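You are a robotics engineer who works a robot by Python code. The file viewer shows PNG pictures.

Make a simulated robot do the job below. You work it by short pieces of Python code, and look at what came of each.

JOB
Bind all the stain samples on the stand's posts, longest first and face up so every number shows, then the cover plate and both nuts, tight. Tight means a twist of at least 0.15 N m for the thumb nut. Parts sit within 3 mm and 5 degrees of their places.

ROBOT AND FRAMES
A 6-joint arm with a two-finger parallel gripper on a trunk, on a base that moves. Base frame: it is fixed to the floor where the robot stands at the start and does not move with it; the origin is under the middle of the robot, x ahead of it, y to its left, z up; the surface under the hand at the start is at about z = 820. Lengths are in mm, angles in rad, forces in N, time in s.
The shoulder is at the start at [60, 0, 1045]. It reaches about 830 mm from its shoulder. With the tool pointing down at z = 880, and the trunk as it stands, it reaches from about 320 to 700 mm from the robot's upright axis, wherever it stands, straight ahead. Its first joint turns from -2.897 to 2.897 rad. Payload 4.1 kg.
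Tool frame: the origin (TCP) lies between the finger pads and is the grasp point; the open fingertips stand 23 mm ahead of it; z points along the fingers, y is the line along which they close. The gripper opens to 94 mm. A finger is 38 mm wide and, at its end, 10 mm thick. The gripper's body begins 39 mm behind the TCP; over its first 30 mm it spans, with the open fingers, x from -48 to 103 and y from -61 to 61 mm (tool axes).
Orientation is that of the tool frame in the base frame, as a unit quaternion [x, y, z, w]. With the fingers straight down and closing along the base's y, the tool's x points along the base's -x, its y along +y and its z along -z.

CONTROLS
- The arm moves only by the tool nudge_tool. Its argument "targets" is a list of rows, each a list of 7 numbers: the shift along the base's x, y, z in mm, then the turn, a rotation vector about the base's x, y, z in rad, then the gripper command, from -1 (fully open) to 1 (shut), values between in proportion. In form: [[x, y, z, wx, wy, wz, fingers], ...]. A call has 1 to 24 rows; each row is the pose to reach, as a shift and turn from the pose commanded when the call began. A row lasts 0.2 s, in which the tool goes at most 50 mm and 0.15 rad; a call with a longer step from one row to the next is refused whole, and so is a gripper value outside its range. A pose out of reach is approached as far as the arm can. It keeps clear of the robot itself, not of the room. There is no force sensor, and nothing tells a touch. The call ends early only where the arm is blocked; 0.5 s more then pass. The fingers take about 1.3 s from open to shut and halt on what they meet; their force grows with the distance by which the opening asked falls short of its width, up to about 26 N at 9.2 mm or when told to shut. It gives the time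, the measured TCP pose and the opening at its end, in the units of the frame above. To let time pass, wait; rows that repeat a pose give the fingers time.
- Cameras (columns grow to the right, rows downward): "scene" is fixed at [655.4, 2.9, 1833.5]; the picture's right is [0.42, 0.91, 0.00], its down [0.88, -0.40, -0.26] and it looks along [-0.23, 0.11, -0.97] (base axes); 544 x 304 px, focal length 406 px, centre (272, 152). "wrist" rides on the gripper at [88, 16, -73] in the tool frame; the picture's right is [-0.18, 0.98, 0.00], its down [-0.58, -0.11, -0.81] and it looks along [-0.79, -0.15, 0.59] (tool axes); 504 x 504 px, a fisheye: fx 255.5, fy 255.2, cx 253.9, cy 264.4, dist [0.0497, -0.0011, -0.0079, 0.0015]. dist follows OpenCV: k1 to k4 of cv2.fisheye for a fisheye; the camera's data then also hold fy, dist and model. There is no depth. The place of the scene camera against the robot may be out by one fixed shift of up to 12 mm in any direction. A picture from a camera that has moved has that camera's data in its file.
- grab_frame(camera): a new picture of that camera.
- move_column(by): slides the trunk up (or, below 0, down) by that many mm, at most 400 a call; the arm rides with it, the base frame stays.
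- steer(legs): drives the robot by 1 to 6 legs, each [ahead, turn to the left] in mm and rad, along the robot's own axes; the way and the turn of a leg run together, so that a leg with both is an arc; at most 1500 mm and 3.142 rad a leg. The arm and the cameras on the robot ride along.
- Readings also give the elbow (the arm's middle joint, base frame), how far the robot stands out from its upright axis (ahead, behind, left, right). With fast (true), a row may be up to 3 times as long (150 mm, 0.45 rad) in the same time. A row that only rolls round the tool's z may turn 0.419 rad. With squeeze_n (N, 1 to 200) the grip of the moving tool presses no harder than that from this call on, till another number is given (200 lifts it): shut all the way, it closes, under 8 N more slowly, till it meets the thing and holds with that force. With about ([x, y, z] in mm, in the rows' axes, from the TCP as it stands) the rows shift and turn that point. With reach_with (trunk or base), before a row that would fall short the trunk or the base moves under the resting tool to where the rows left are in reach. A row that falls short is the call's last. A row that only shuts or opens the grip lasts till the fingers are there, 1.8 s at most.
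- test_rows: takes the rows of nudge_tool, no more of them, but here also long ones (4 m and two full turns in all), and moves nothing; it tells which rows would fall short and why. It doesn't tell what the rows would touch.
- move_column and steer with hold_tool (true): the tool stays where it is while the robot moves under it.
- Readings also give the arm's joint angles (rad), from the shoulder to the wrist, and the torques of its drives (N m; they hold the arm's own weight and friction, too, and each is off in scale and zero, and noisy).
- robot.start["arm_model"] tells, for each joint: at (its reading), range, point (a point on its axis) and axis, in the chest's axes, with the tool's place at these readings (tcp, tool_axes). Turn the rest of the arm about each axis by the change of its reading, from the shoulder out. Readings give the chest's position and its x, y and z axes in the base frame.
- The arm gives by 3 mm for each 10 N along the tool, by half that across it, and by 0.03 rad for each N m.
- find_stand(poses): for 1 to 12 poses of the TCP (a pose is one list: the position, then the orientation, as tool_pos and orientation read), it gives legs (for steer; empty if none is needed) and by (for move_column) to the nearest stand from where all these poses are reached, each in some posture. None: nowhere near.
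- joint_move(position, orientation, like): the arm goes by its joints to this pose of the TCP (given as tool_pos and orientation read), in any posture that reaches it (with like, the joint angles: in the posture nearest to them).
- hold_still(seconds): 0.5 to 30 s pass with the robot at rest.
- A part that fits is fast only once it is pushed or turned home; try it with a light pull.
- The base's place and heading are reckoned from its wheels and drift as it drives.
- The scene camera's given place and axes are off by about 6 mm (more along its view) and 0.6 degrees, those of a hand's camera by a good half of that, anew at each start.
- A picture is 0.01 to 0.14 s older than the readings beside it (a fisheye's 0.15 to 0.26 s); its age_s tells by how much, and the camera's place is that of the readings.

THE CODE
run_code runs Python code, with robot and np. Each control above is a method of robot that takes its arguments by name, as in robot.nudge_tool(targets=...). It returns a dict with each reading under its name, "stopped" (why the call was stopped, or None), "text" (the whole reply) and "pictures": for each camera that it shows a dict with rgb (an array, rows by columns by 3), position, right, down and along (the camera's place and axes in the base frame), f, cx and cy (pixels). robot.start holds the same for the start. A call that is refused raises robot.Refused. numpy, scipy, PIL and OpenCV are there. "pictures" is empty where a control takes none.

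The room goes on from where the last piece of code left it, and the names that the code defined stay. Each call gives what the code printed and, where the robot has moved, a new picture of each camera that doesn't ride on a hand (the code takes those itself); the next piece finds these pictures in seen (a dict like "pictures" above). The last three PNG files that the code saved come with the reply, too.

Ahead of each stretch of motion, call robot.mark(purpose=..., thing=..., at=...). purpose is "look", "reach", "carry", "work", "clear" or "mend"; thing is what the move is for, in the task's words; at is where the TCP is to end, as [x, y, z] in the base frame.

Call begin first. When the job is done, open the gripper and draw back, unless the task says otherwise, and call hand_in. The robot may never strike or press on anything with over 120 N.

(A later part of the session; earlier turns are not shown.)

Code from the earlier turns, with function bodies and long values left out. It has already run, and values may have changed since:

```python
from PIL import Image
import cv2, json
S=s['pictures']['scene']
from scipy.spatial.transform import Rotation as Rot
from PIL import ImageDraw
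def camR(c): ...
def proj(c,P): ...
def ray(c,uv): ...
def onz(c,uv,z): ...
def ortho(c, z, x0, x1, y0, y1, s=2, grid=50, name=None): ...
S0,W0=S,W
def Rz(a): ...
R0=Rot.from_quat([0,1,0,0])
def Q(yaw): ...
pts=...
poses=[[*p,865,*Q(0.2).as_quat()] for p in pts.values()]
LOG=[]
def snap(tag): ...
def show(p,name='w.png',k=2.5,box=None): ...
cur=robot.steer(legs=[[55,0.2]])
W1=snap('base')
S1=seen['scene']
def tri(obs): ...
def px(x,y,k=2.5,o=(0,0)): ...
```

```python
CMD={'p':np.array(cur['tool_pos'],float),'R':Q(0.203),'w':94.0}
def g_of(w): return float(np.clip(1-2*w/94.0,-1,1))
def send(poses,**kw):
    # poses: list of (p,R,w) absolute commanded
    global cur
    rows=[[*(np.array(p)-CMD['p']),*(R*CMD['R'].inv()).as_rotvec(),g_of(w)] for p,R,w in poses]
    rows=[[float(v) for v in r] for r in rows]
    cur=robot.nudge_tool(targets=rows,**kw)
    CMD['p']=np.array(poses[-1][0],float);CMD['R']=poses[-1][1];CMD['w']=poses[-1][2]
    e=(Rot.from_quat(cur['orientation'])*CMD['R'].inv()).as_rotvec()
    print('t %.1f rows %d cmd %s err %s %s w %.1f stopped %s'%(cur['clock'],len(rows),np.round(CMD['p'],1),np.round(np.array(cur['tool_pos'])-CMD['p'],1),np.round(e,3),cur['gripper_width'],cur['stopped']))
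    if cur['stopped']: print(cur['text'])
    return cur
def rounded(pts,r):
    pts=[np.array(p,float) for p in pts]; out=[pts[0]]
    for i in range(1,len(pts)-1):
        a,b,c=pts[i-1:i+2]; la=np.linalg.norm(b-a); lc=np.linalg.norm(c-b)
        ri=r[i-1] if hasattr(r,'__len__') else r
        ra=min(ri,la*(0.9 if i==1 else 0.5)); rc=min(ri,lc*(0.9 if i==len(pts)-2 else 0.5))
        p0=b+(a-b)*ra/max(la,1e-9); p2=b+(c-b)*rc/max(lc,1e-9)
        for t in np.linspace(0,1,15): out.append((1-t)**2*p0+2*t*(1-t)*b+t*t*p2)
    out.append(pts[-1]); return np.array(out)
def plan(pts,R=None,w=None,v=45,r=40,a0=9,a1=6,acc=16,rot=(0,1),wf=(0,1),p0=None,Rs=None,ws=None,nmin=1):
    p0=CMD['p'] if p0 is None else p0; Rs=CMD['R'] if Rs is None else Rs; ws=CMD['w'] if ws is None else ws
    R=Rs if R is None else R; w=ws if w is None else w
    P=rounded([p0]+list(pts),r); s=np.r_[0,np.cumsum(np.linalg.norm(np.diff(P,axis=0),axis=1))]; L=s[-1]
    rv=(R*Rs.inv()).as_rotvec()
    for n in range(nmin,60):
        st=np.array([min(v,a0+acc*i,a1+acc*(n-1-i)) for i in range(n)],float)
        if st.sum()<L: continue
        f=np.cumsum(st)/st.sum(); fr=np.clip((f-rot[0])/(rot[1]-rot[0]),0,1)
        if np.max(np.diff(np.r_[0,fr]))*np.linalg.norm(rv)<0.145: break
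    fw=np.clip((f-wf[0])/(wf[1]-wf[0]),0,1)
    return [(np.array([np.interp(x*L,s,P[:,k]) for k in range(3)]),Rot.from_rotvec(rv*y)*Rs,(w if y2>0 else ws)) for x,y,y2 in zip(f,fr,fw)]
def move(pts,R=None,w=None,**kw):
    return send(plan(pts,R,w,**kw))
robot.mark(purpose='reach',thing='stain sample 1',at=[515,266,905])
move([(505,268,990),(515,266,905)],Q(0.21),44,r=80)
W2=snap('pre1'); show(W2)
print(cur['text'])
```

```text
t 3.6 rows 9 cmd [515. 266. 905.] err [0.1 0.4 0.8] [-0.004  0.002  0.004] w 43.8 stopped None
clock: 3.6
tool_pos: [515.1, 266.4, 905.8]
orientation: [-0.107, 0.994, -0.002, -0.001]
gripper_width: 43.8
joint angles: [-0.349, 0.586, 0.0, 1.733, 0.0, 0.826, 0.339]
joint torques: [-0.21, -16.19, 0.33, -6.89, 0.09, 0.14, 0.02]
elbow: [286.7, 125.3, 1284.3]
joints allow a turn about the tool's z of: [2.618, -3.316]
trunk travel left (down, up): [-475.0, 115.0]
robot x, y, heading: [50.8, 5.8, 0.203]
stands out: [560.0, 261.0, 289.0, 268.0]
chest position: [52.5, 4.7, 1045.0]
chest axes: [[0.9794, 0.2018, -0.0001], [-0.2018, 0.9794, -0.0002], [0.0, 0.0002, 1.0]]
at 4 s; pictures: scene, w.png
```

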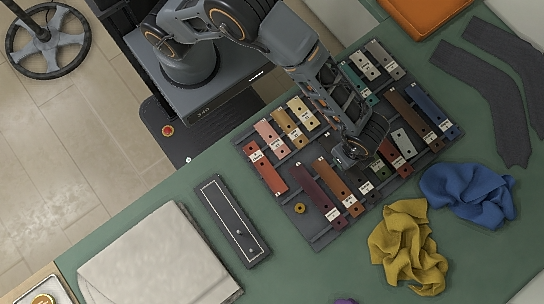

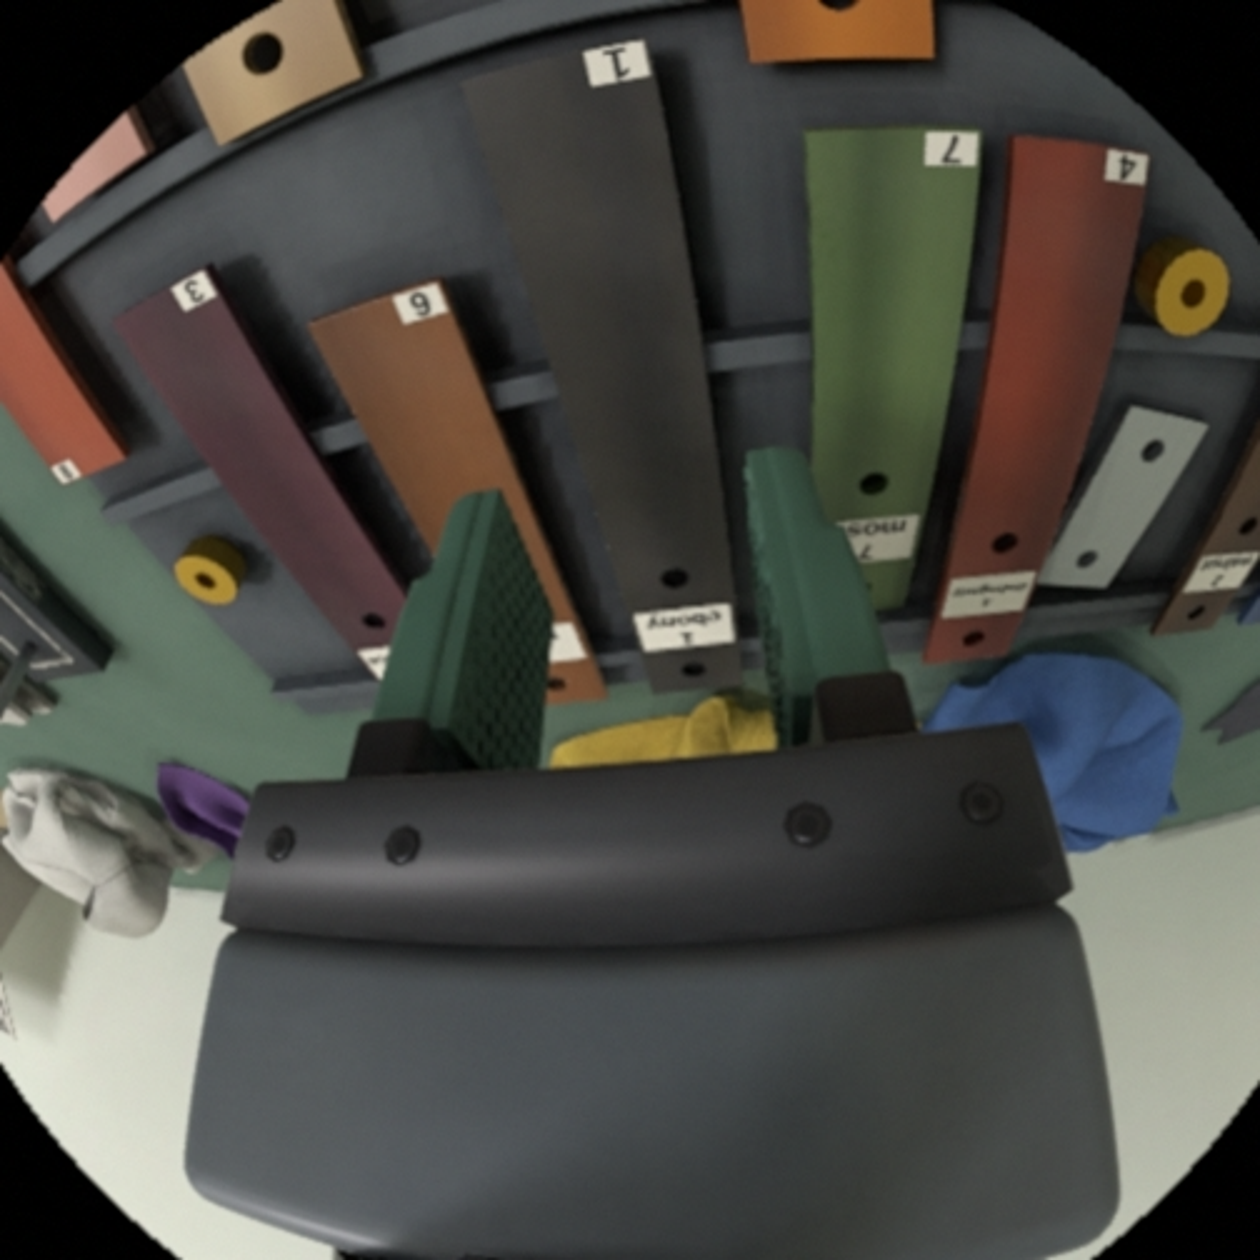

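```python
def toolR(p): return Rot.from_quat(p['q'])
for p in LOG:
    R=toolR(p); print(R.inv().apply(p['position']-p['tcp']), np.round(R.inv().apply(camR(p)),4).tolist())
R=R0; print(R.inv().apply(W0['position']-np.array([356.4,240.8,1106.9])), np.round(R.inv().apply(camR(W0)),4).tolist())
H0={1:[(577,277),(628,288)],2:[(533,495),(583,507)],3:[(600,170),(651,180)],4:[(555,384),(605,394)],5:[(521,550),(571,561)],6:[(588,223),(639,234)],7:[(536,333),(581,343)],8:[(433,72),(383,64)],9:[(351,397),(400,408)],10:[(365,288),(415,299)],11:[(312,502),(362,513)],12:[(372,178),(422,188)],13:[(376,123),(425,133)],14:[(322,335),(372,346)],15:[(340,225),(389,236)],16:[(283,439),(333,450)],17:[(510,428),(560,429)],'nA':[(460,406)],'nB':[(577,108)]}
def gray(c): return cv2.cvtColor(np.ascontiguousarray(c['rgb']),cv2.COLOR_RGB2GRAY).astype(np.float32)
def patch(c,P,h=9,s=6,ax=(1,0,0),ay=(0,1,0)):
    t=np.arange(-h,h+1e-6,1/s); X,Y=np.meshgrid(t,t,indexing='ij')
    G=np.array(P,float)+X[...,None]*np.array(ax)+Y[...,None]*np.array(ay)
    uv=proj(c,G).astype(np.float32)
    return cv2.remap(np.ascontiguousarray(c['rgb']).astype(np.float32),uv[...,0],uv[...,1],cv2.INTER_CUBIC),X,Y
def hole(c,P,search=6,rad=4.0,ax=(1,0,0),ay=(0,1,0)):
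    P=np.array(P,float); ax=np.array(ax,float); ay=np.array(ay,float)
    im,X,Y=patch(c,P,search+9,4,ax,ay); g=im.max(-1)
    t=np.arange(-8,8.01,.25); r=np.hypot(*np.meshgrid(t,t)); T=(1/(1+np.exp(-(r-rad)/0.6))).astype(np.float32)
    m=cv2.matchTemplate(g,T,cv2.TM_CCOEFF_NORMED); i,j=np.unravel_index(m.argmax(),m.shape)
    P=P+ax*X[i+32,j+32]+ay*Y[i+32,j+32]
    for it in range(4):
        im,X,Y=patch(c,P,8,6,ax,ay); g=im.max(-1); r=np.hypot(X,Y)
        ring=(r>rad+2)&(r<rad+3.5); A=np.stack([np.ones_like(X),X,Y],-1); co=np.linalg.lstsq(A[ring],g[ring],rcond=None)[0]
        g=g/(A@co); lo=np.percentile(g[r<rad],25); wgt=np.clip(((1-g)/(1-lo)-0.25)/0.4,0,1)*(r<rad+2)
        if wgt.sum()<1: break
        P=P+ax*(wgt*X).sum()/wgt.sum()+ay*(wgt*Y).sum()/wgt.sum()
    return P,float(m.max()),2*np.sqrt(wgt.sum()/36/np.pi)
OBS=[]
cams={'S':S1,'W0':W0,'W1':W1,'W2':W2}
for k,hs in H0.items():
    for i,h in enumerate(hs):
        P=onz(W0 if k in(2,5,'nB') else W1,proj(W0 if k in(2,5,'nB') else W1,[*h,835]),842)
        s=''
        for n,c in cams.items():
            uv=proj(c,P)
            if not(5<uv[0]<c['rgb'].shape[1]-5 and 5<uv[1]<c['rgb'].shape[0]-5): continue
            Pn,sc,d=hole(c,P,8 if n=='W2' else 6)
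            s+=' | %s %.1f %.1f s%.2f d%.1f'%(n,Pn[0],Pn[1],sc,d)
            if sc>0.8: OBS.append((n,(k,i),proj(c,Pn)))
        print(k,i,s)
I=Image.fromarray(W2['rgb']).crop((130,160,380,330)).resize((1500,1020),Image.BICUBIC); d=ImageDraw.Draw(I)
for sy in(-1,1):
    for x in(19,-19):
        for y in (21.9,31.9):
            u=(proj(W2,W2['tcp']+toolR(W2).apply([x,sy*y,23]))+.5-(130,160))*6; d.ellipse([u[0]-3,u[1]-3,u[0]+3,u[1]+3],fill='red')
I.save('w.png')
```

```text
[ 85.61224583  14.60114254 -73.2       ] [[-0.1828, 0.9831, 0.0011], [-0.5812, -0.1071, -0.8067], [-0.793, -0.1481, 0.591]]
[ 89.04551101  16.01315711 -72.64575534] [[-0.1859, 0.9826, -0.0021], [-0.5823, -0.112, -0.8053], [-0.7915, -0.1485, 0.593]]
[ 87.2  15.4 -74.4] [[-0.1831, 0.9831, 0.0005], [-0.5814, -0.1079, -0.8064], [-0.7927, -0.1479, 0.5913]]
1 0  | S 571.6 279.4 s0.93 d8.3 | W0 571.9 278.4 s0.95 d8.4 | W1 571.2 278.3 s0.96 d8.3 | W2 566.0 278.9 s0.96 d8.5
1 1  | S 620.4 290.4 s0.87 d7.8 | W0 621.3 289.1 s0.94 d8.7 | W1 620.4 288.5 s0.95 d8.3 | W2 613.8 289.4 s0.98 d8.5
2 0  | S 524.6 488.6 s0.95 d8.2 | W0 527.4 490.4 s0.94 d8.3 | W1 531.0 486.6 s0.63 d8.6 | W2 520.9 485.8 s0.58 d7.8
2 1  | S 573.2 500.6 s0.89 d8.5 | W0 576.3 501.4 s0.95 d8.6 | W1 571.7 501.3 s0.41 d7.6 | W2 568.6 497.1 s0.98 d8.2
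3 0  | S 595.1 174.8 s0.97 d8.4 | W0 594.6 172.7 s0.97 d8.5 | W1 593.5 173.1 s0.95 d8.4 | W2 588.4 176.5 s0.99 d8.1
3 1  | S 643.0 185.1 s0.95 d7.7 | W0 642.9 183.3 s0.94 d8.6 | W1 642.6 182.9 s0.92 d8.8 | W2 642.6 183.5 s0.43 d7.8
4 0  | S 547.8 384.1 s0.95 d8.4 | W0 548.2 375.5 s0.40 d8.4 | W1 549.2 383.3 s0.92 d8.2 | W2 543.3 382.0 s0.97 d8.7
4 1  | S 596.7 395.1 s0.93 d8.1 | W0 595.0 388.3 s0.48 d7.5 | W1 597.9 393.4 s0.90 d8.4 | W2 591.0 392.7 s0.95 d8.6
5 0  | S 512.8 541.4 s0.96 d8.4 | W0 516.2 543.9 s0.94 d8.4 | W1 515.8 548.3 s0.36 d8.3
5 1  | S 560.8 552.3 s0.93 d7.4 | W0 565.3 554.8 s0.94 d8.8 | W1 569.5 559.9 s0.58 d8.6
6 0  | S 583.1 227.2 s0.98 d8.6 | W0 583.0 225.4 s0.98 d8.2 | W1 581.8 225.4 s0.97 d8.3 | W2 573.6 235.2 s0.33 d9.4
6 1  | S 631.3 238.1 s0.97 d9.1 | W0 632.3 235.9 s0.95 d8.5 | W1 631.2 235.5 s0.97 d8.4 | W2 638.6 244.9 s0.43 d8.0
7 0  | S 532.7 332.9 s0.93 d7.9 | W0 530.8 332.9 s0.95 d8.1 | W1 530.4 332.8 s0.95 d8.2 | W2 525.6 330.9 s0.97 d7.8
7 1  | S 581.3 342.0 s0.92 d8.5 | W0 575.7 342.1 s0.92 d8.1 | W1 574.9 342.9 s0.93 d8.2 | W2 579.7 354.3 s0.45 d9.7
8 0  | S 432.6 76.5 s0.98 d8.6 | W0 429.8 76.1 s0.98 d8.3 | W1 429.5 77.2 s0.98 d8.3
8 1  | S 383.8 67.3 s0.97 d8.7 | W0 380.8 67.9 s0.98 d8.2 | W1 380.7 69.1 s0.98 d8.3
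9 0  | S 348.0 394.2 s0.95 d8.2 | W0 348.5 396.2 s0.97 d8.3 | W1 348.9 395.6 s0.97 d8.1
9 1  | S 396.4 405.1 s0.97 d8.2 | W0 397.3 406.8 s0.99 d8.3 | W1 397.7 406.2 s0.98 d8.0
10 0  | S 363.8 287.8 s0.98 d8.3 | W0 363.1 288.9 s0.99 d8.2 | W1 363.5 289.0 s0.99 d8.1
10 1  | S 412.4 298.7 s0.92 d8.3 | W0 412.0 299.3 s0.99 d8.1 | W1 412.2 299.3 s0.98 d7.9
11 0  | S 308.9 495.9 s0.95 d8.5 | W0 310.2 499.0 s0.98 d8.7 | W1 311.0 498.0 s0.99 d8.3
11 1  | S 357.5 506.4 s0.95 d7.8 | W0 359.0 509.6 s0.99 d8.6 | W1 359.7 508.6 s0.98 d8.4
12 0  | S 371.7 179.7 s0.97 d8.3 | W0 370.0 180.2 s0.98 d8.4 | W1 370.1 180.8 s0.99 d8.4
12 1  | S 420.1 190.0 s0.95 d7.9 | W0 418.8 190.7 s0.97 d8.2 | W1 418.6 191.1 s0.97 d8.3 | W2 417.9 192.3 s0.94 d8.8
13 0  | S 376.1 125.4 s0.97 d7.9 | W0 373.5 126.1 s0.99 d8.3 | W1 373.4 126.9 s0.99 d8.2
13 1  | S 424.5 136.3 s0.97 d7.7 | W0 422.0 136.4 s0.99 d8.3 | W1 422.0 137.2 s0.98 d8.3 | W2 418.6 145.1 s0.31 d11.7
14 0  | S 321.1 333.2 s0.97 d8.1 | W0 320.5 334.8 s1.00 d8.4 | W1 321.2 334.8 s1.00 d8.4
14 1  | S 369.6 343.8 s0.95 d8.0 | W0 369.4 345.4 s0.99 d8.4 | W1 369.6 345.3 s0.99 d8.3
15 0  | S 339.5 225.8 s0.98 d8.1 | W0 338.0 227.1 s0.99 d8.3 | W1 338.3 227.5 s1.00 d8.3
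15 1  | S 388.0 236.6 s0.98 d8.2 | W0 386.8 237.5 s0.99 d8.2 | W1 386.8 237.8 s0.99 d8.1
16 0  | S 282.4 434.8 s0.97 d8.3 | W0 282.4 437.1 s0.99 d8.3 | W1 283.2 436.7 s0.99 d8.2
16 1  | S 330.4 445.3 s0.97 d8.5 | W0 331.1 447.7 s0.99 d8.2 | W1 331.8 447.1 s0.99 d8.2
17 0  | S 509.7 425.1 s0.96 d8.4 | W0 504.9 425.7 s0.98 d8.4 | W1 504.8 425.8 s0.98 d8.4 | W2 500.4 417.2 s0.99 d8.3
17 1  | S 558.8 426.9 s0.97 d8.6 | W0 560.1 433.3 s0.30 d8.8 | W1 553.5 426.8 s0.98 d8.3 | W2 546.7 418.5 s0.99 d8.1
nA 0  | S 453.7 403.5 s0.93 d7.9 | W0 456.1 405.0 s0.99 d8.5 | W1 456.2 404.1 s0.98 d8.2 | W2 451.6 402.2 s0.99 d8.2
nB 0  | S 571.8 114.8 s0.98 d8.0 | W0 571.3 112.4 s0.97 d8.2 | W1 577.7 104.4 s0.49 d8.5 | W2 566.4 117.0 s0.99 d7.9
at 4 s; pictures: w.png
```

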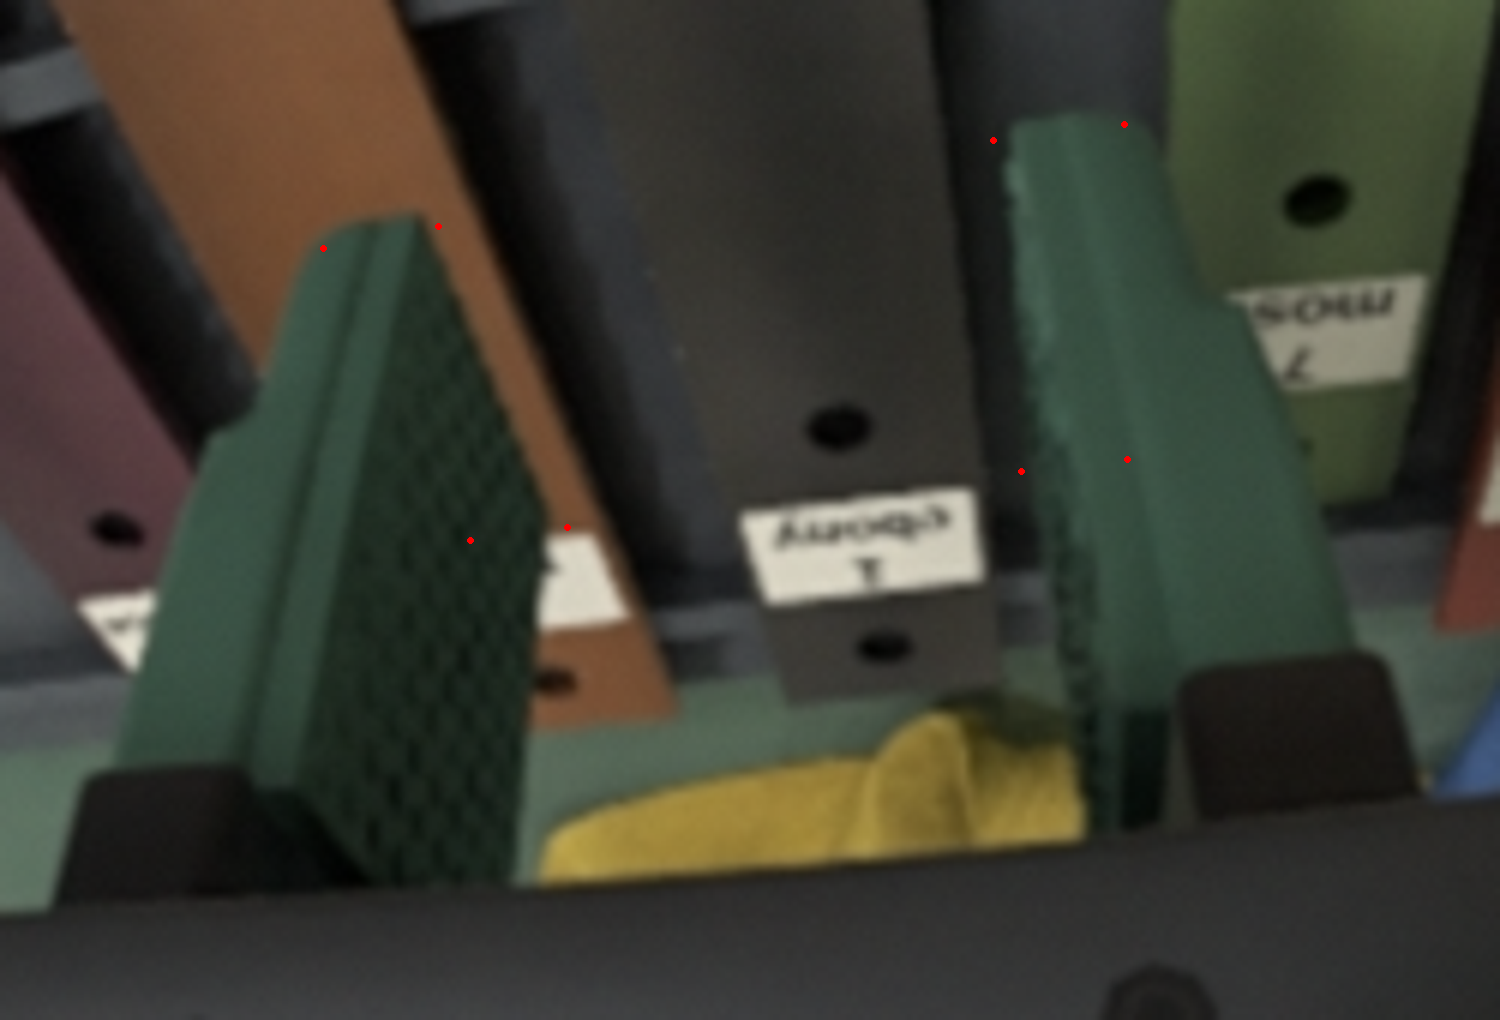

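```python
from scipy.optimize import least_squares
W0=dict(W0); W0['tcp']=np.array([356.4,240.8,1106.9]); W0['q']=np.array([0,1,0,0.]); W0['gw']=93.9
cams['W0']=W0
Image.fromarray(W1['rgb']).crop((120,190,200,270)).resize((960,960),Image.BICUBIC).save('a.png')
Image.fromarray(W1['rgb']).crop((330,160,410,240)).resize((960,960),Image.BICUBIC).save('b.png')
Mn=np.array([[-0.1831, 0.9831, 0.0005], [-0.5814, -0.1079, -0.8064], [-0.7927, -0.1479, 0.5913]]); Mn=Rot.from_matrix(Mn.T)  # cam->tool
tn=np.array([87.6,15.7,-73.2])
def toolpose(p):
    # fuse TCP reading and camera reading
    Rc=Rot.from_matrix(camR(p).T)*Mn.inv(); Rt=toolR(p)
    R=Rot.from_rotvec(0.5*(Rc*Rt.inv()).as_rotvec())*Rt
    return 0.5*(p['tcp']+np.array(p['position'])-Rc.apply(tn)),R
def mkcam(c,pos,R):
    M=R.as_matrix(); d=dict(c); d['position']=np.array(pos); d['right'],d['down'],d['along']=M[:,0],M[:,1],M[:,2]; return d
def wcam(c,p,R,he):
    return mkcam(c,p+R.apply(tn+he[:3]),R*Rot.from_rotvec(he[3:])*Mn)
keys=sorted(set(o[1] for o in OBS),key=str); ki={k:i for i,k in enumerate(keys)}
P0=np.array([onz(cams[[o for o in OBS if o[1]==k][0][0]],[o for o in OBS if o[1]==k][0][2],840) for k in keys])
TP={n:toolpose(cams[n]) for n in('W0','W1','W2')}
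def unpack(x):
    he=x[:6]; C={}
    C['S']=mkcam(S1,S1['position']+x[6:9],Rot.from_rotvec(x[9:12])*Rot.from_matrix(camR(S1).T))
    for i,n in enumerate(TP):
        d=x[14+6*i:20+6*i]; C[n]=wcam(cams[n],TP[n][0]+d[:3],Rot.from_rotvec(d[3:])*TP[n][1],he)
    return he,C,x[12],x[13],x[32:].reshape(-1,3)
def res(x):
    he,C,sp,z,P=unpack(x); r=[he[:3]/2.5,he[3:]/0.005,x[6:9]/9,x[9:12]/0.01]
    for i,n in enumerate(TP):
        d=x[14+6*i:20+6*i]; r+= [d[:3]/(np.array([3,3,.6]) if n=='W0' else .6),d[3:]/(np.array([.002,.002,.006]) if n=='W0' else .002)]
    for n in C:
        o=[a for a in OBS if a[0]==n]; r.append(((proj(C[n],P[[ki[a[1]] for a in o]])-np.array([a[2] for a in o]))/0.15).ravel())
    for k in range(1,18):
        r.append([(np.linalg.norm(P[ki[(k,0)]]-P[ki[(k,1)]])-sp)/0.1])
        if k not in(7,17): r.append([(P[ki[(k,i)]][2]-z)/0.3 for i in(0,1)])
    return np.concatenate(r)
x0=np.r_[np.zeros(12),50,840,np.zeros(18),P0.ravel()]
sol=least_squares(res,x0,loss='soft_l1',x_scale='jac')
he,C,sp,z,P=unpack(sol.x); print('he',np.round(he,4),'S',np.round(sol.x[6:12],4),'sp',sp,'z',z); print(np.round(sol.x[14:32].reshape(3,6),4)); print(np.std(sol.fun))
cov=np.linalg.inv(sol.jac.T@sol.jac); print('sd',np.round(np.sqrt(np.diag(cov))[:14],4))
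for k in keys: print(k,np.round(P[ki[k]],1))
ortho(C['W2'],z,400,660,100,460,4,20,'wo.png');
```

```text
he [-0.1741  0.3994  0.2558  0.0027  0.0044 -0.0019] S [-1.3334e+00 -7.4778e+00  3.6798e+00  4.2000e-03 -2.0000e-04 -5.4000e-03] sp 50.100893075169516 z 837.8914423390742
[[-1.611e-01  1.760e-02 -6.725e-01 -1.000e-03  3.000e-04  3.300e-03]
 [-3.717e-01  9.940e-02  7.020e-02 -2.000e-04  7.000e-04  5.000e-03]
 [ 3.922e-01 -7.370e-02  4.556e-01  7.000e-04 -3.000e-04 -6.700e-03]]
0.4297767406950703
sd [2.4001e+00 2.4686e+00 2.4513e+00 1.7000e-03 1.7000e-03 4.4000e-03
 3.8529e+00 3.7892e+00 3.8211e+00 2.6000e-03 2.5000e-03 4.3000e-03
 2.0180e-01 2.7856e+00]
('nA', 0) [453.3 404.9 839.4]
('nB', 0) [570.7 112.8 839. ]
(1, 0) [571.3 279.2 837.8]
(1, 1) [620.3 289.9 837.9]
(10, 0) [361.8 288.7 837.9]
(10, 1) [410.7 299.4 838. ]
(11, 0) [307.3 499.3 837.9]
(11, 1) [356.2 510.  837.9]
(12, 0) [369.3 179.3 838. ]
(12, 1) [418.2 190.1 837.9]
(13, 0) [373.1 124.7 837.9]
(13, 1) [422.1 135.5 837.8]
(14, 0) [318.7 334.7 837.9]
(14, 1) [367.6 345.5 837.8]
(15, 0) [336.8 226.3 837.9]
(15, 1) [385.8 237.1 837.9]
(16, 0) [279.7 437.4 837.8]
(16, 1) [328.6 448.1 837.9]
(17, 0) [508.3 430.3 829.9]
(17, 1) [558.4 431.5 829.9]
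(2, 0) [524.9 491.2 837.8]
(2, 1) [573.7 502.5 837.8]
(3, 0) [594.3 173.3 837.9]
(3, 1) [643.2 183.9 837.8]
(4, 0) [547.8 385.1 837.9]
(4, 1) [596.7 395.8 837.9]
(5, 0) [513.1 544.5 837.9]
(5, 1) [562.  555.4 837.9]
(6, 0) [582.4 226.1 837.9]
(6, 1) [631.4 236.8 838. ]
(7, 0) [532.  334.4 834.7]
(7, 1) [580.8 345.  830.5]
(8, 0) [430.2  74.8 837.9]
(8, 1) [380.8  66.1 837.9]
(9, 0) [346.3 396.3 837.9]
(9, 1) [395.2 407.1 838. ]
at 4 s; pictures: a.png, b.png, wo.png
```

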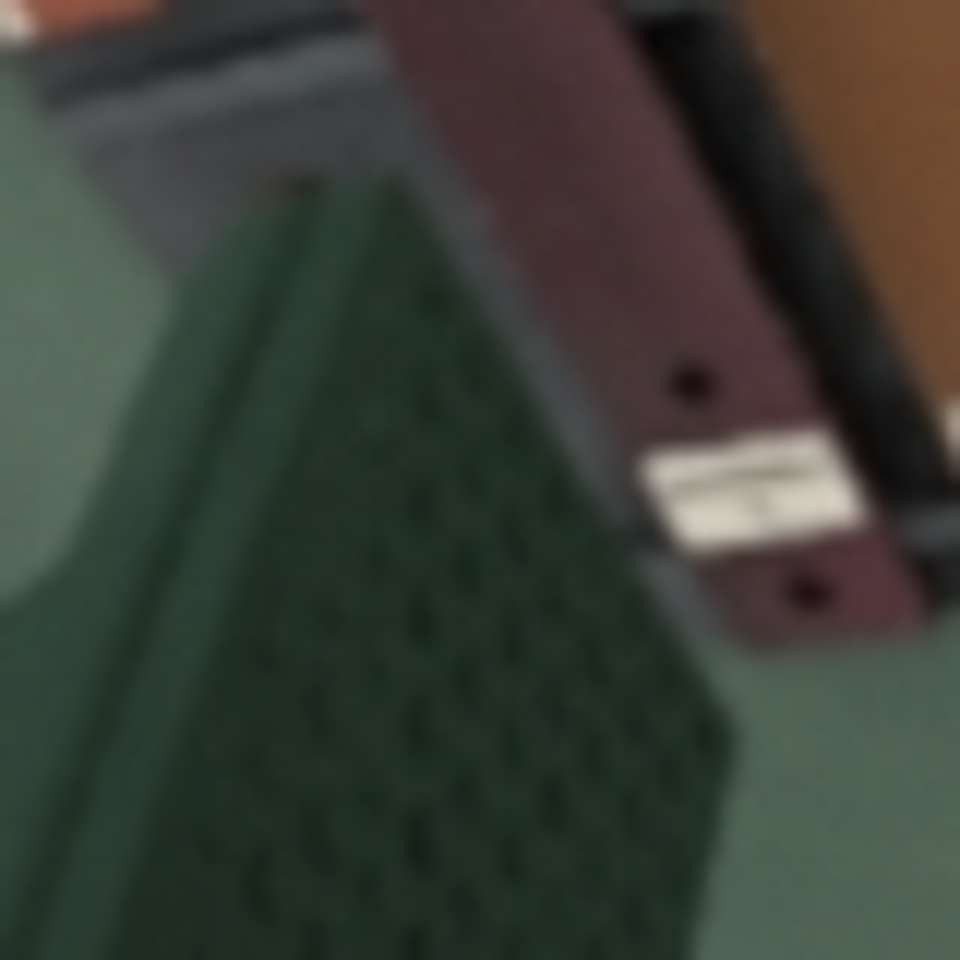

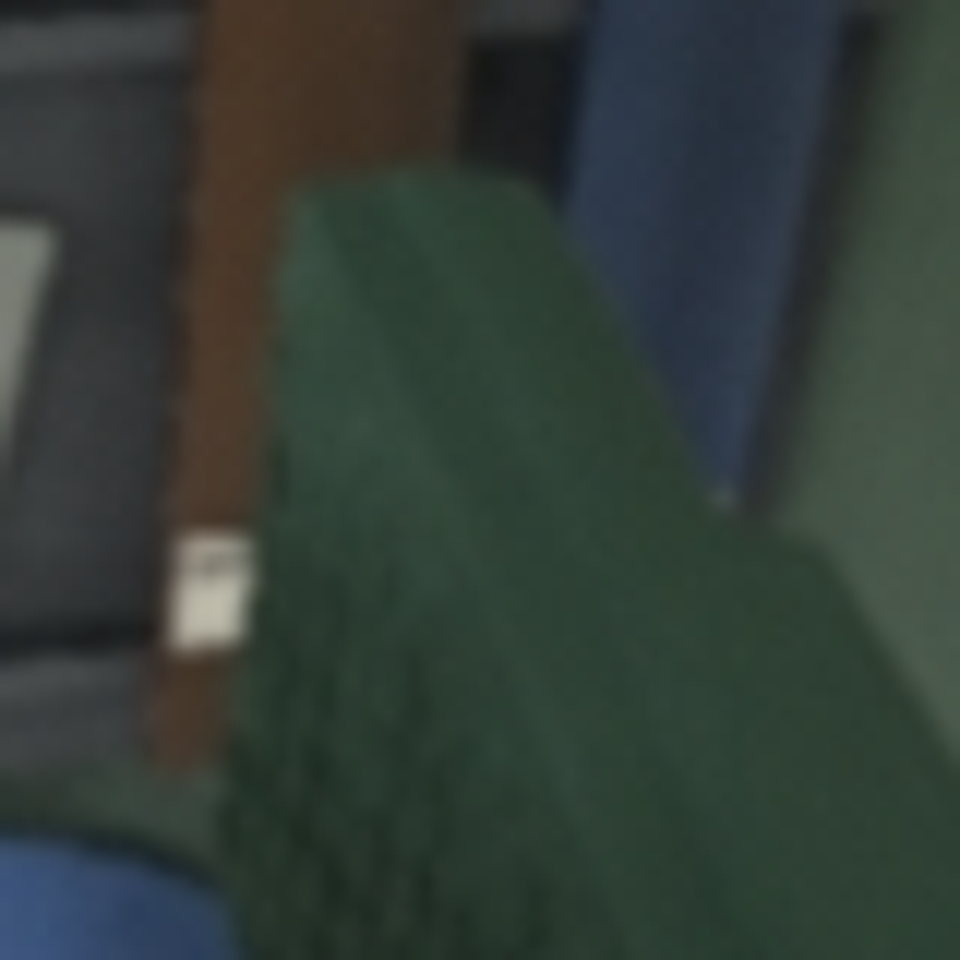

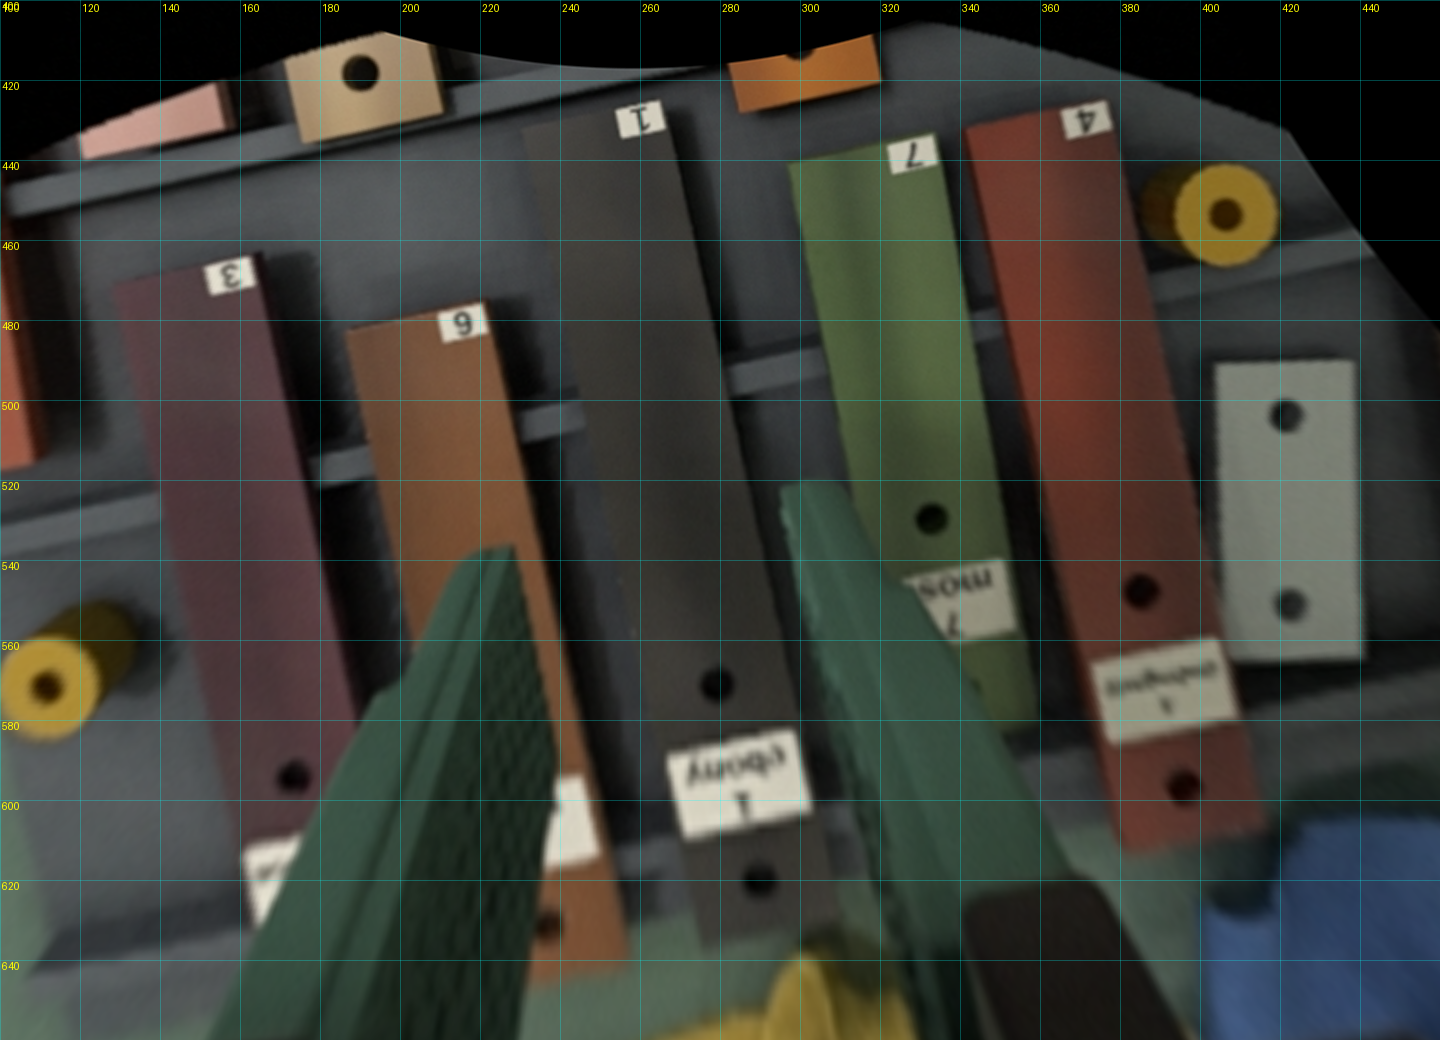

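```python
FO=[((418,213),6,(130,160),43.8,-1,1),((1012,125),6,(130,160),43.8,1,1),((545,510),6,(130,160),43.8,-1,-1),((398,175),12,(120,190),93.9,-1,1),((738,725),12,(120,190),93.9,-1,-1),((295,185),12,(330,160),93.9,1,1)]
I3=Rot.identity()
def rf(x):
    c=wcam(W2,np.zeros(3),I3,x[:6]); r=[]
    for u,k,o,w,sy,sx in FO: r.append((proj(c,[sx*x[7],sy*(w/2+x[6]),23])-px(*u,k,o))/0.3)
    return np.concatenate(r+[x[:3]/3,(x[3:6]-he[3:])/np.array([.002,.002,.0045]),[(x[7]-19)/1]])
s2=least_squares(rf,np.r_[he,0,19]); print(np.round(s2.x,4),np.round(s2.fun,1)); print(np.sqrt(np.diag(np.linalg.inv(s2.jac.T@s2.jac))).round(4))
```

```text
[-1.94180e+00  2.14000e-01  1.84470e+00  4.20000e-03  3.70000e-03
 -1.30000e-03  1.08160e+00  1.82011e+01] [ 0.4 -0.2  1.3 -0.6  1.   0.7  0.3  0.4 -1.7  0.1 -1.4 -0.1 -0.6  0.1
  0.6  0.7 -0.3  0.1 -0.8]
[0.4869 0.3113 0.4988 0.0018 0.002  0.0021 0.1835 0.1424]
at 4 s; pictures: none, as the robot has not moved
```

```python
HEp=np.array([-1.8,0.2,1.5,0.0040,0.0038,-0.0013]); HEs=np.array([.5,.3,.5,.002,.002,.0025])
def res2(x):
    r=res(x); r[:6]=(x[:6]-HEp)/HEs
    return np.r_[r,(x[12]-50)/0.02]
sol=least_squares(res2,sol.x,loss='soft_l1',x_scale='jac')
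he,C,sp,ZT,P=unpack(sol.x); print('he',np.round(he,4),'z',ZT); print(np.round(sol.x[14:32].reshape(3,6),4))
MAP={k:P[ki[k]].copy() for k in keys}
def axis(k):
    d=MAP[(k,1)]-MAP[(k,0)]; return d/np.linalg.norm(d)
for k in range(1,18): print(k,MAP[(k,0)].round(1),round(np.arctan2(axis(k)[1],axis(k)[0]),4),round(axis(k)[2],3))
d=sol.x[26:32]; pa=TP['W2'][0]+d[:3]; Ra=Rot.from_rotvec(d[3:])*TP['W2'][1]
print('actual-cmd',pa-CMD['p'],(Ra*CMD['R'].inv()).as_rotvec())
ep=pa-CMD['p']; eR=(Ra*CMD['R'].inv()).as_rotvec()
tgt=MAP[(1,0)]-56*axis(1); tgt[2]=ZT-4+23-0.4
yaw=np.arctan2(axis(1)[1],axis(1)[0])
robot.mark(purpose='reach',thing='stain sample 1',at=tgt.tolist())
Rg=Rot.from_rotvec(-eR*np.array([.7,.7,1]))*Q(yaw)
ps=plan([tgt-ep+[0,0,20],tgt-ep],Rg,v=25,a1=4,acc=9,r=15,rot=(0,.6))
send(ps+[(ps[-1][0],Rg,0)])
W3=snap('grip1'); show(W3); print(cur['joint torques'])
```

```text
he [-1.8004e+00  2.0580e-01  1.5039e+00  3.4000e-03  4.3000e-03 -1.8000e-03] z 837.2059399272222
[[-2.740e-02  4.256e-01 -7.142e-01 -6.000e-04  2.000e-04  3.400e-03]
 [-2.612e-01  8.700e-02 -1.800e-02  1.000e-04  7.000e-04  5.200e-03]
 [ 2.628e-01 -8.000e-02  7.620e-01  1.100e-03 -2.000e-04 -6.500e-03]]
1 [572.6 279.3 837.1] 0.2145 0.002
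2 [526.2 490.8 837.1] 0.2274 -0.001
3 [595.6 173.5 837.3] 0.2115 -0.002
4 [549.1 384.9 837.2] 0.2154 -0.001
5 [514.4 544.  837.3] 0.2187 -0.0
6 [583.7 226.2 837.2] 0.2159 0.003
7 [533.3 334.3 834. ] 0.2149 -0.084
8 [431.7  75.2 837.3] -2.9663 -0.001
9 [347.9 396.1 837.3] 0.2181 0.001
10 [363.4 288.7 837.2] 0.2149 0.002
11 [309.  498.9 837.2] 0.2158 0.0
12 [370.9 179.5 837.3] 0.2159 -0.002
13 [374.8 124.9 837.2] 0.2172 -0.001
14 [320.4 334.6 837.2] 0.2178 -0.001
15 [338.5 226.4 837.2] 0.2165 -0.0
16 [281.5 437.1 837.2] 0.2152 0.0
17 [509.7 430.  829.2] 0.0249 -0.001
actual-cmd [-0.44739101  0.28526033  1.1998397 ] [-0.00181445  0.00237051 -0.00349738]
t 5.7 rows 6 cmd [518.3 267.1 854.6] err [-0.3 -1.2  2.7] [-0.001  0.004  0.002] w 34.8 stopped None
[-0.32, -12.59, 0.21, -4.92, 0.16, -0.28, 0.02]
at 6 s; pictures: scene, w.png
```

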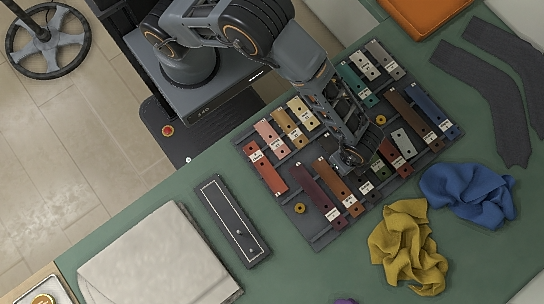

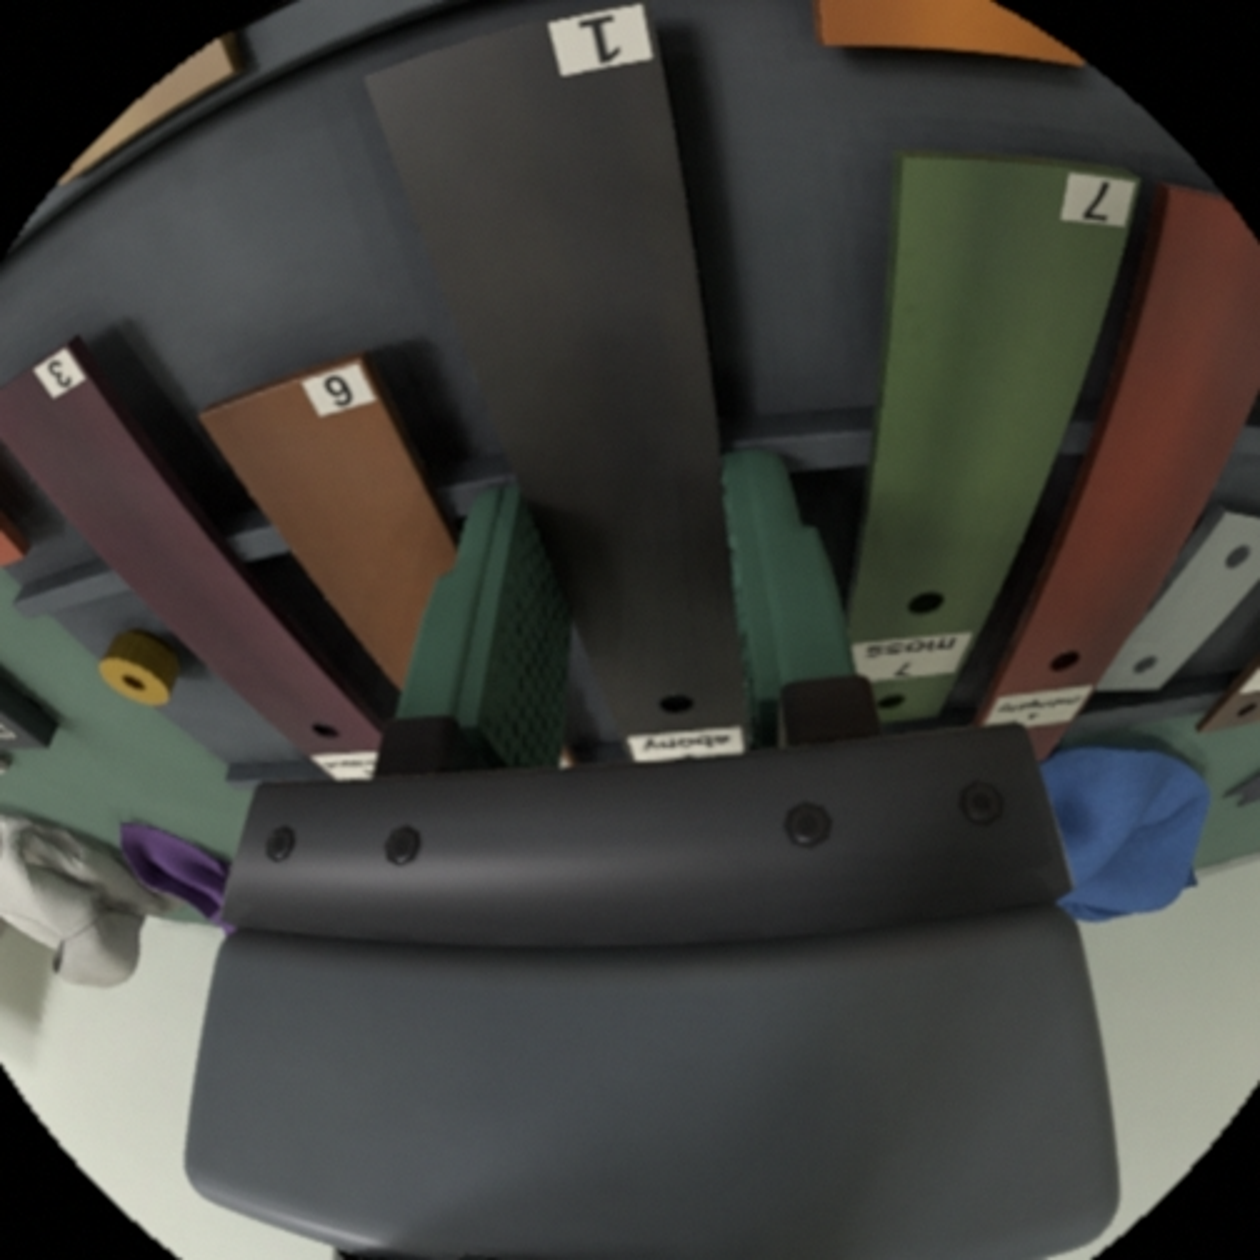

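```python
robot.mark(purpose='carry',thing='stain sample 1',at=[492,40,960])
p=CMD['p']
move([p+[0,0,100],(492,40,960)],Q(0.205),r=75,a0=8,rot=(.2,1))
W4=snap('near1'); show(W4); print(cur['joint torques'])
def tcam(p): return wcam(p,np.zeros(3),I3,he)
def inhand_img(p,z=19,name='t.png'):
    return ortho(tcam(p),z,-90,130,-50,50,6,10,name)
inhand_img(W4);
```

```text
t 8.0 rows 10 cmd [492.  40. 960.] err [ 0.4 -0.6  0.8] [0.002 0.002 0.001] w 34.8 stopped None
[-0.71, -11.31, 0.33, -7.19, -0.04, 0.02, 0.12]
at 8 s; pictures: scene, w.png, t.png
```

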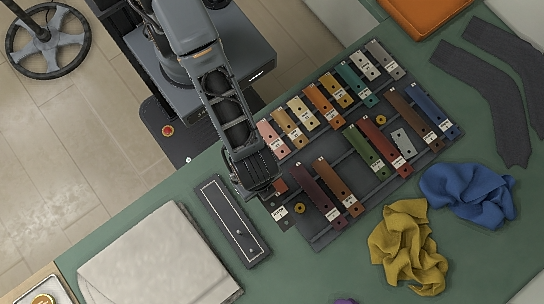

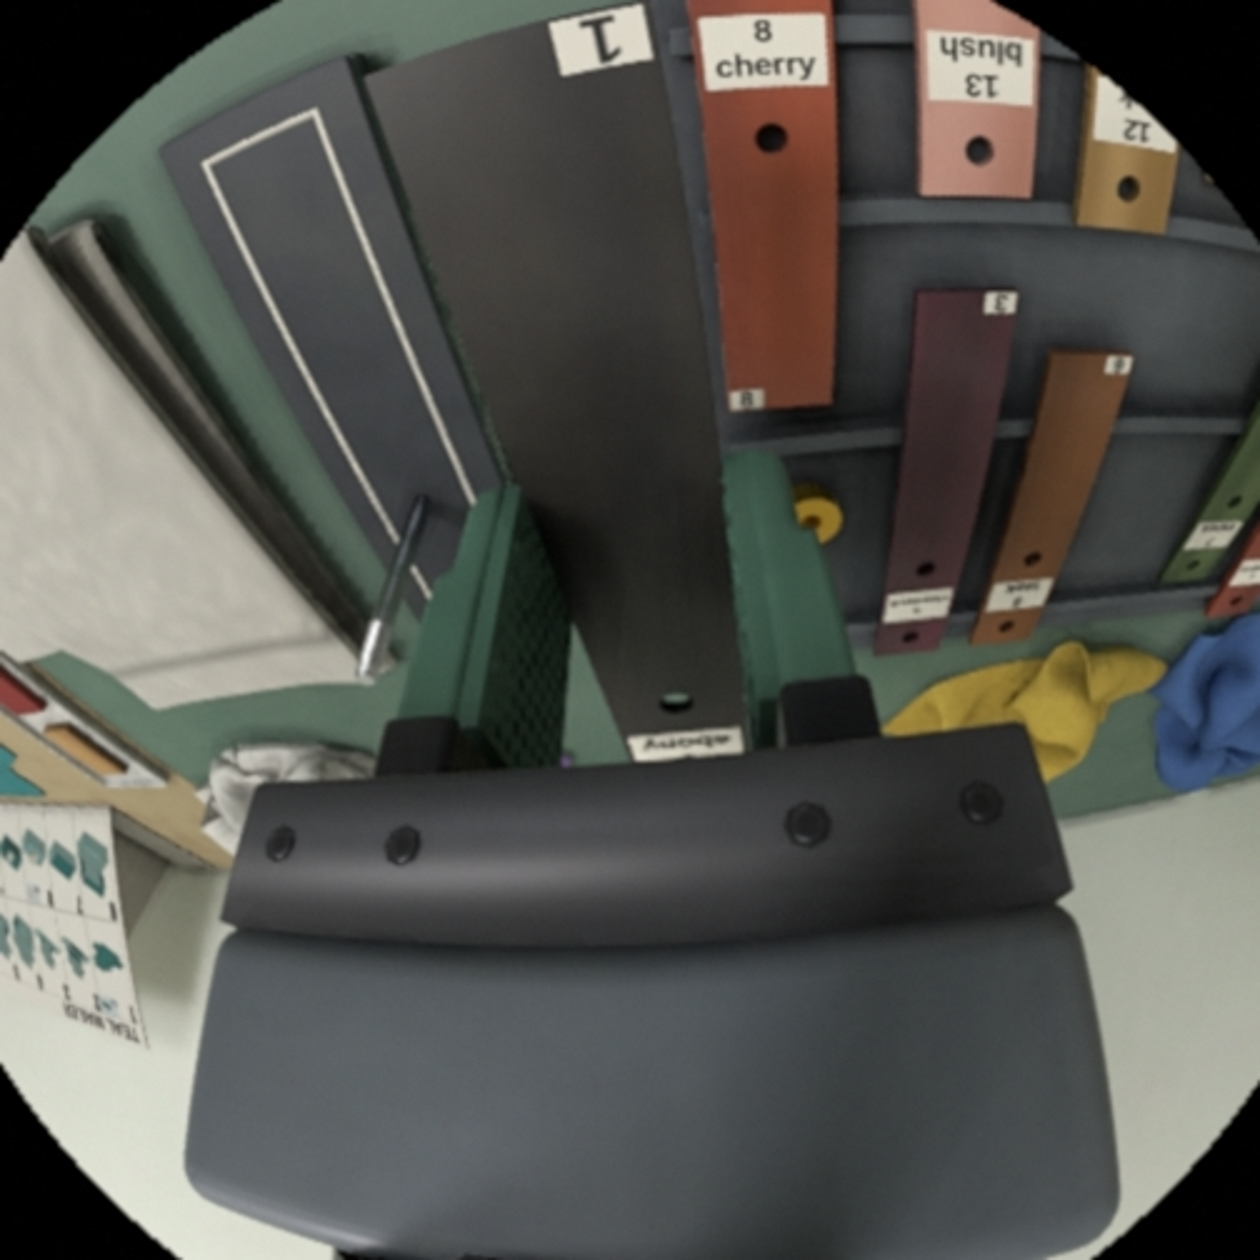

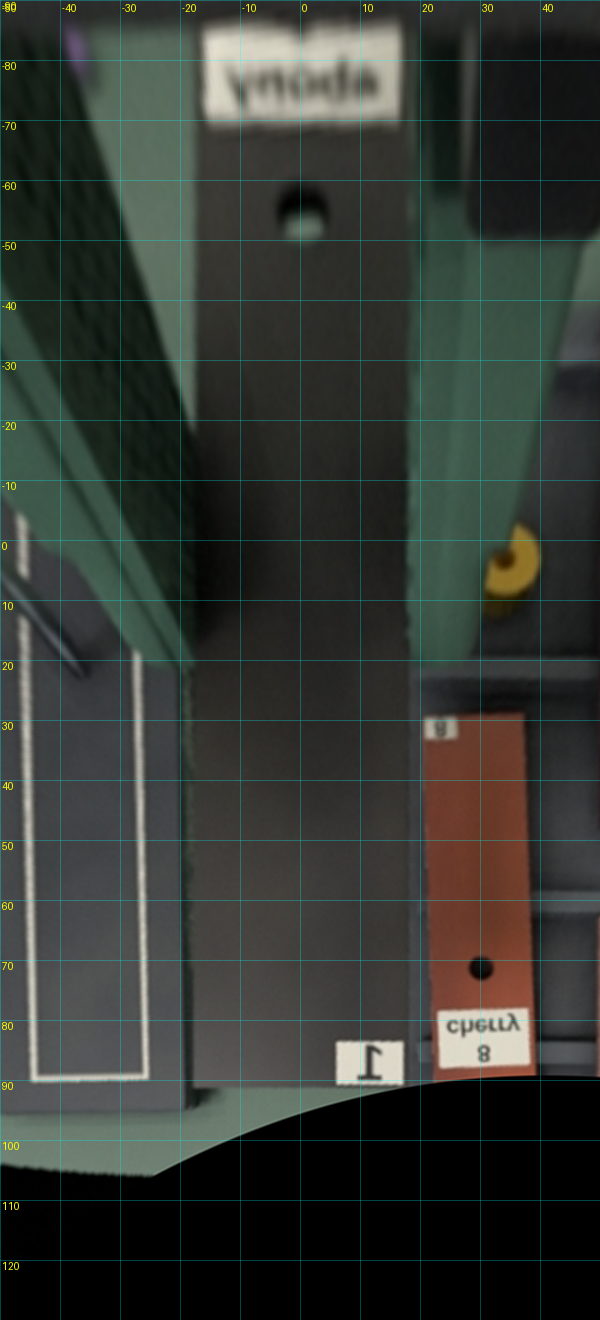

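```python
def locate(p,ks,verbose=True,thr=0.88):
    p0,R_=toolpose(p); x=np.zeros(6)
    def cam(x): return wcam(p,p0+x[:3],Rot.from_rotvec(x[3:])*R_,he)
    for it in range(2):
        c=cam(x); U=[];K=[]
        for k in ks:
            uv=proj(c,MAP[k])
            if np.hypot(*(uv-(253,258)))>262 or not(6<uv[0]<498 and 6<uv[1]<300): continue
            Pn,sc,d=hole(c,MAP[k],4 if it==0 else 2)
            if sc>thr and 7.4<d<9.3: U.append(proj(c,Pn));K.append(k)
        if not K: break
        U=np.array(U);PP=np.array([MAP[k] for k in K])
        s=least_squares(lambda x:np.r_[((proj(cam(x),PP)-U)/0.2).ravel(),x[:3]/0.8,x[3:]/np.array([.002,.002,.005])],x,loss='soft_l1',x_scale='jac'); x=s.x
    pa,Ra=p0+x[:3],Rot.from_rotvec(x[3:])*R_
    if verbose: print('locate',p['tag'],len(K),'pts rms %.2f px'%(0.2*np.std(s.fun[:-6]) if K else 0),'d',x.round(4),'act-cmd',(pa-CMD['p']).round(2),(Ra*CMD['R'].inv()).as_rotvec().round(4))
    p['pa'],p['Ra'],p['cam'],p['obs']=pa,Ra,cam(x),list(zip(K,U))
    return p
left=lambda done:[k for k in MAP if k[0] not in done]
locate(W4,left([1])); print([k for k,u in W4['obs']])
ortho(W4['cam'],835,390,660,-120,30,5,10,'a.png');ortho(C['S'],835,390,660,-120,30,5,10,'b.png');
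A=Image.open('a.png');B=Image.open('b.png');ortho(C['W1'],835,390,660,-120,30,5,10,'b.png');D=Image.open('b.png')
I=Image.new('RGB',(2250,1350));I.paste(A,(0,0));I.paste(B,(750,0));I.paste(D,(1500,0));I.save('b.png')
show(W4,'a.png',12,(125,185,195,285))
```

```text
locate near1 9 pts rms 0.08 px d [ 2.2201e+00  2.1425e+00 -1.1480e+00 -8.0000e-04 -3.0000e-04  3.4000e-03] act-cmd [ 3.01  1.14 -0.  ] [-0.0004  0.0014  0.0035]
[(13, 1), (3, 0), (3, 1), (4, 1), (6, 0), (6, 1), (7, 0), (7, 1), (8, 0)]
Traceback (most recent call last):
  File "code12", line 23, in <module>
    I=Image.new('RGB',(2250,1350));I.paste(A,(0,0));I.paste(B,(750,0));I.paste(D,(1500,0));I.save('b.png')
                                                    ~~~~~~~^^^^^^^^^^^
OSError: broken data stream when reading image file
at 8 s; pictures: a.png, b.png
```

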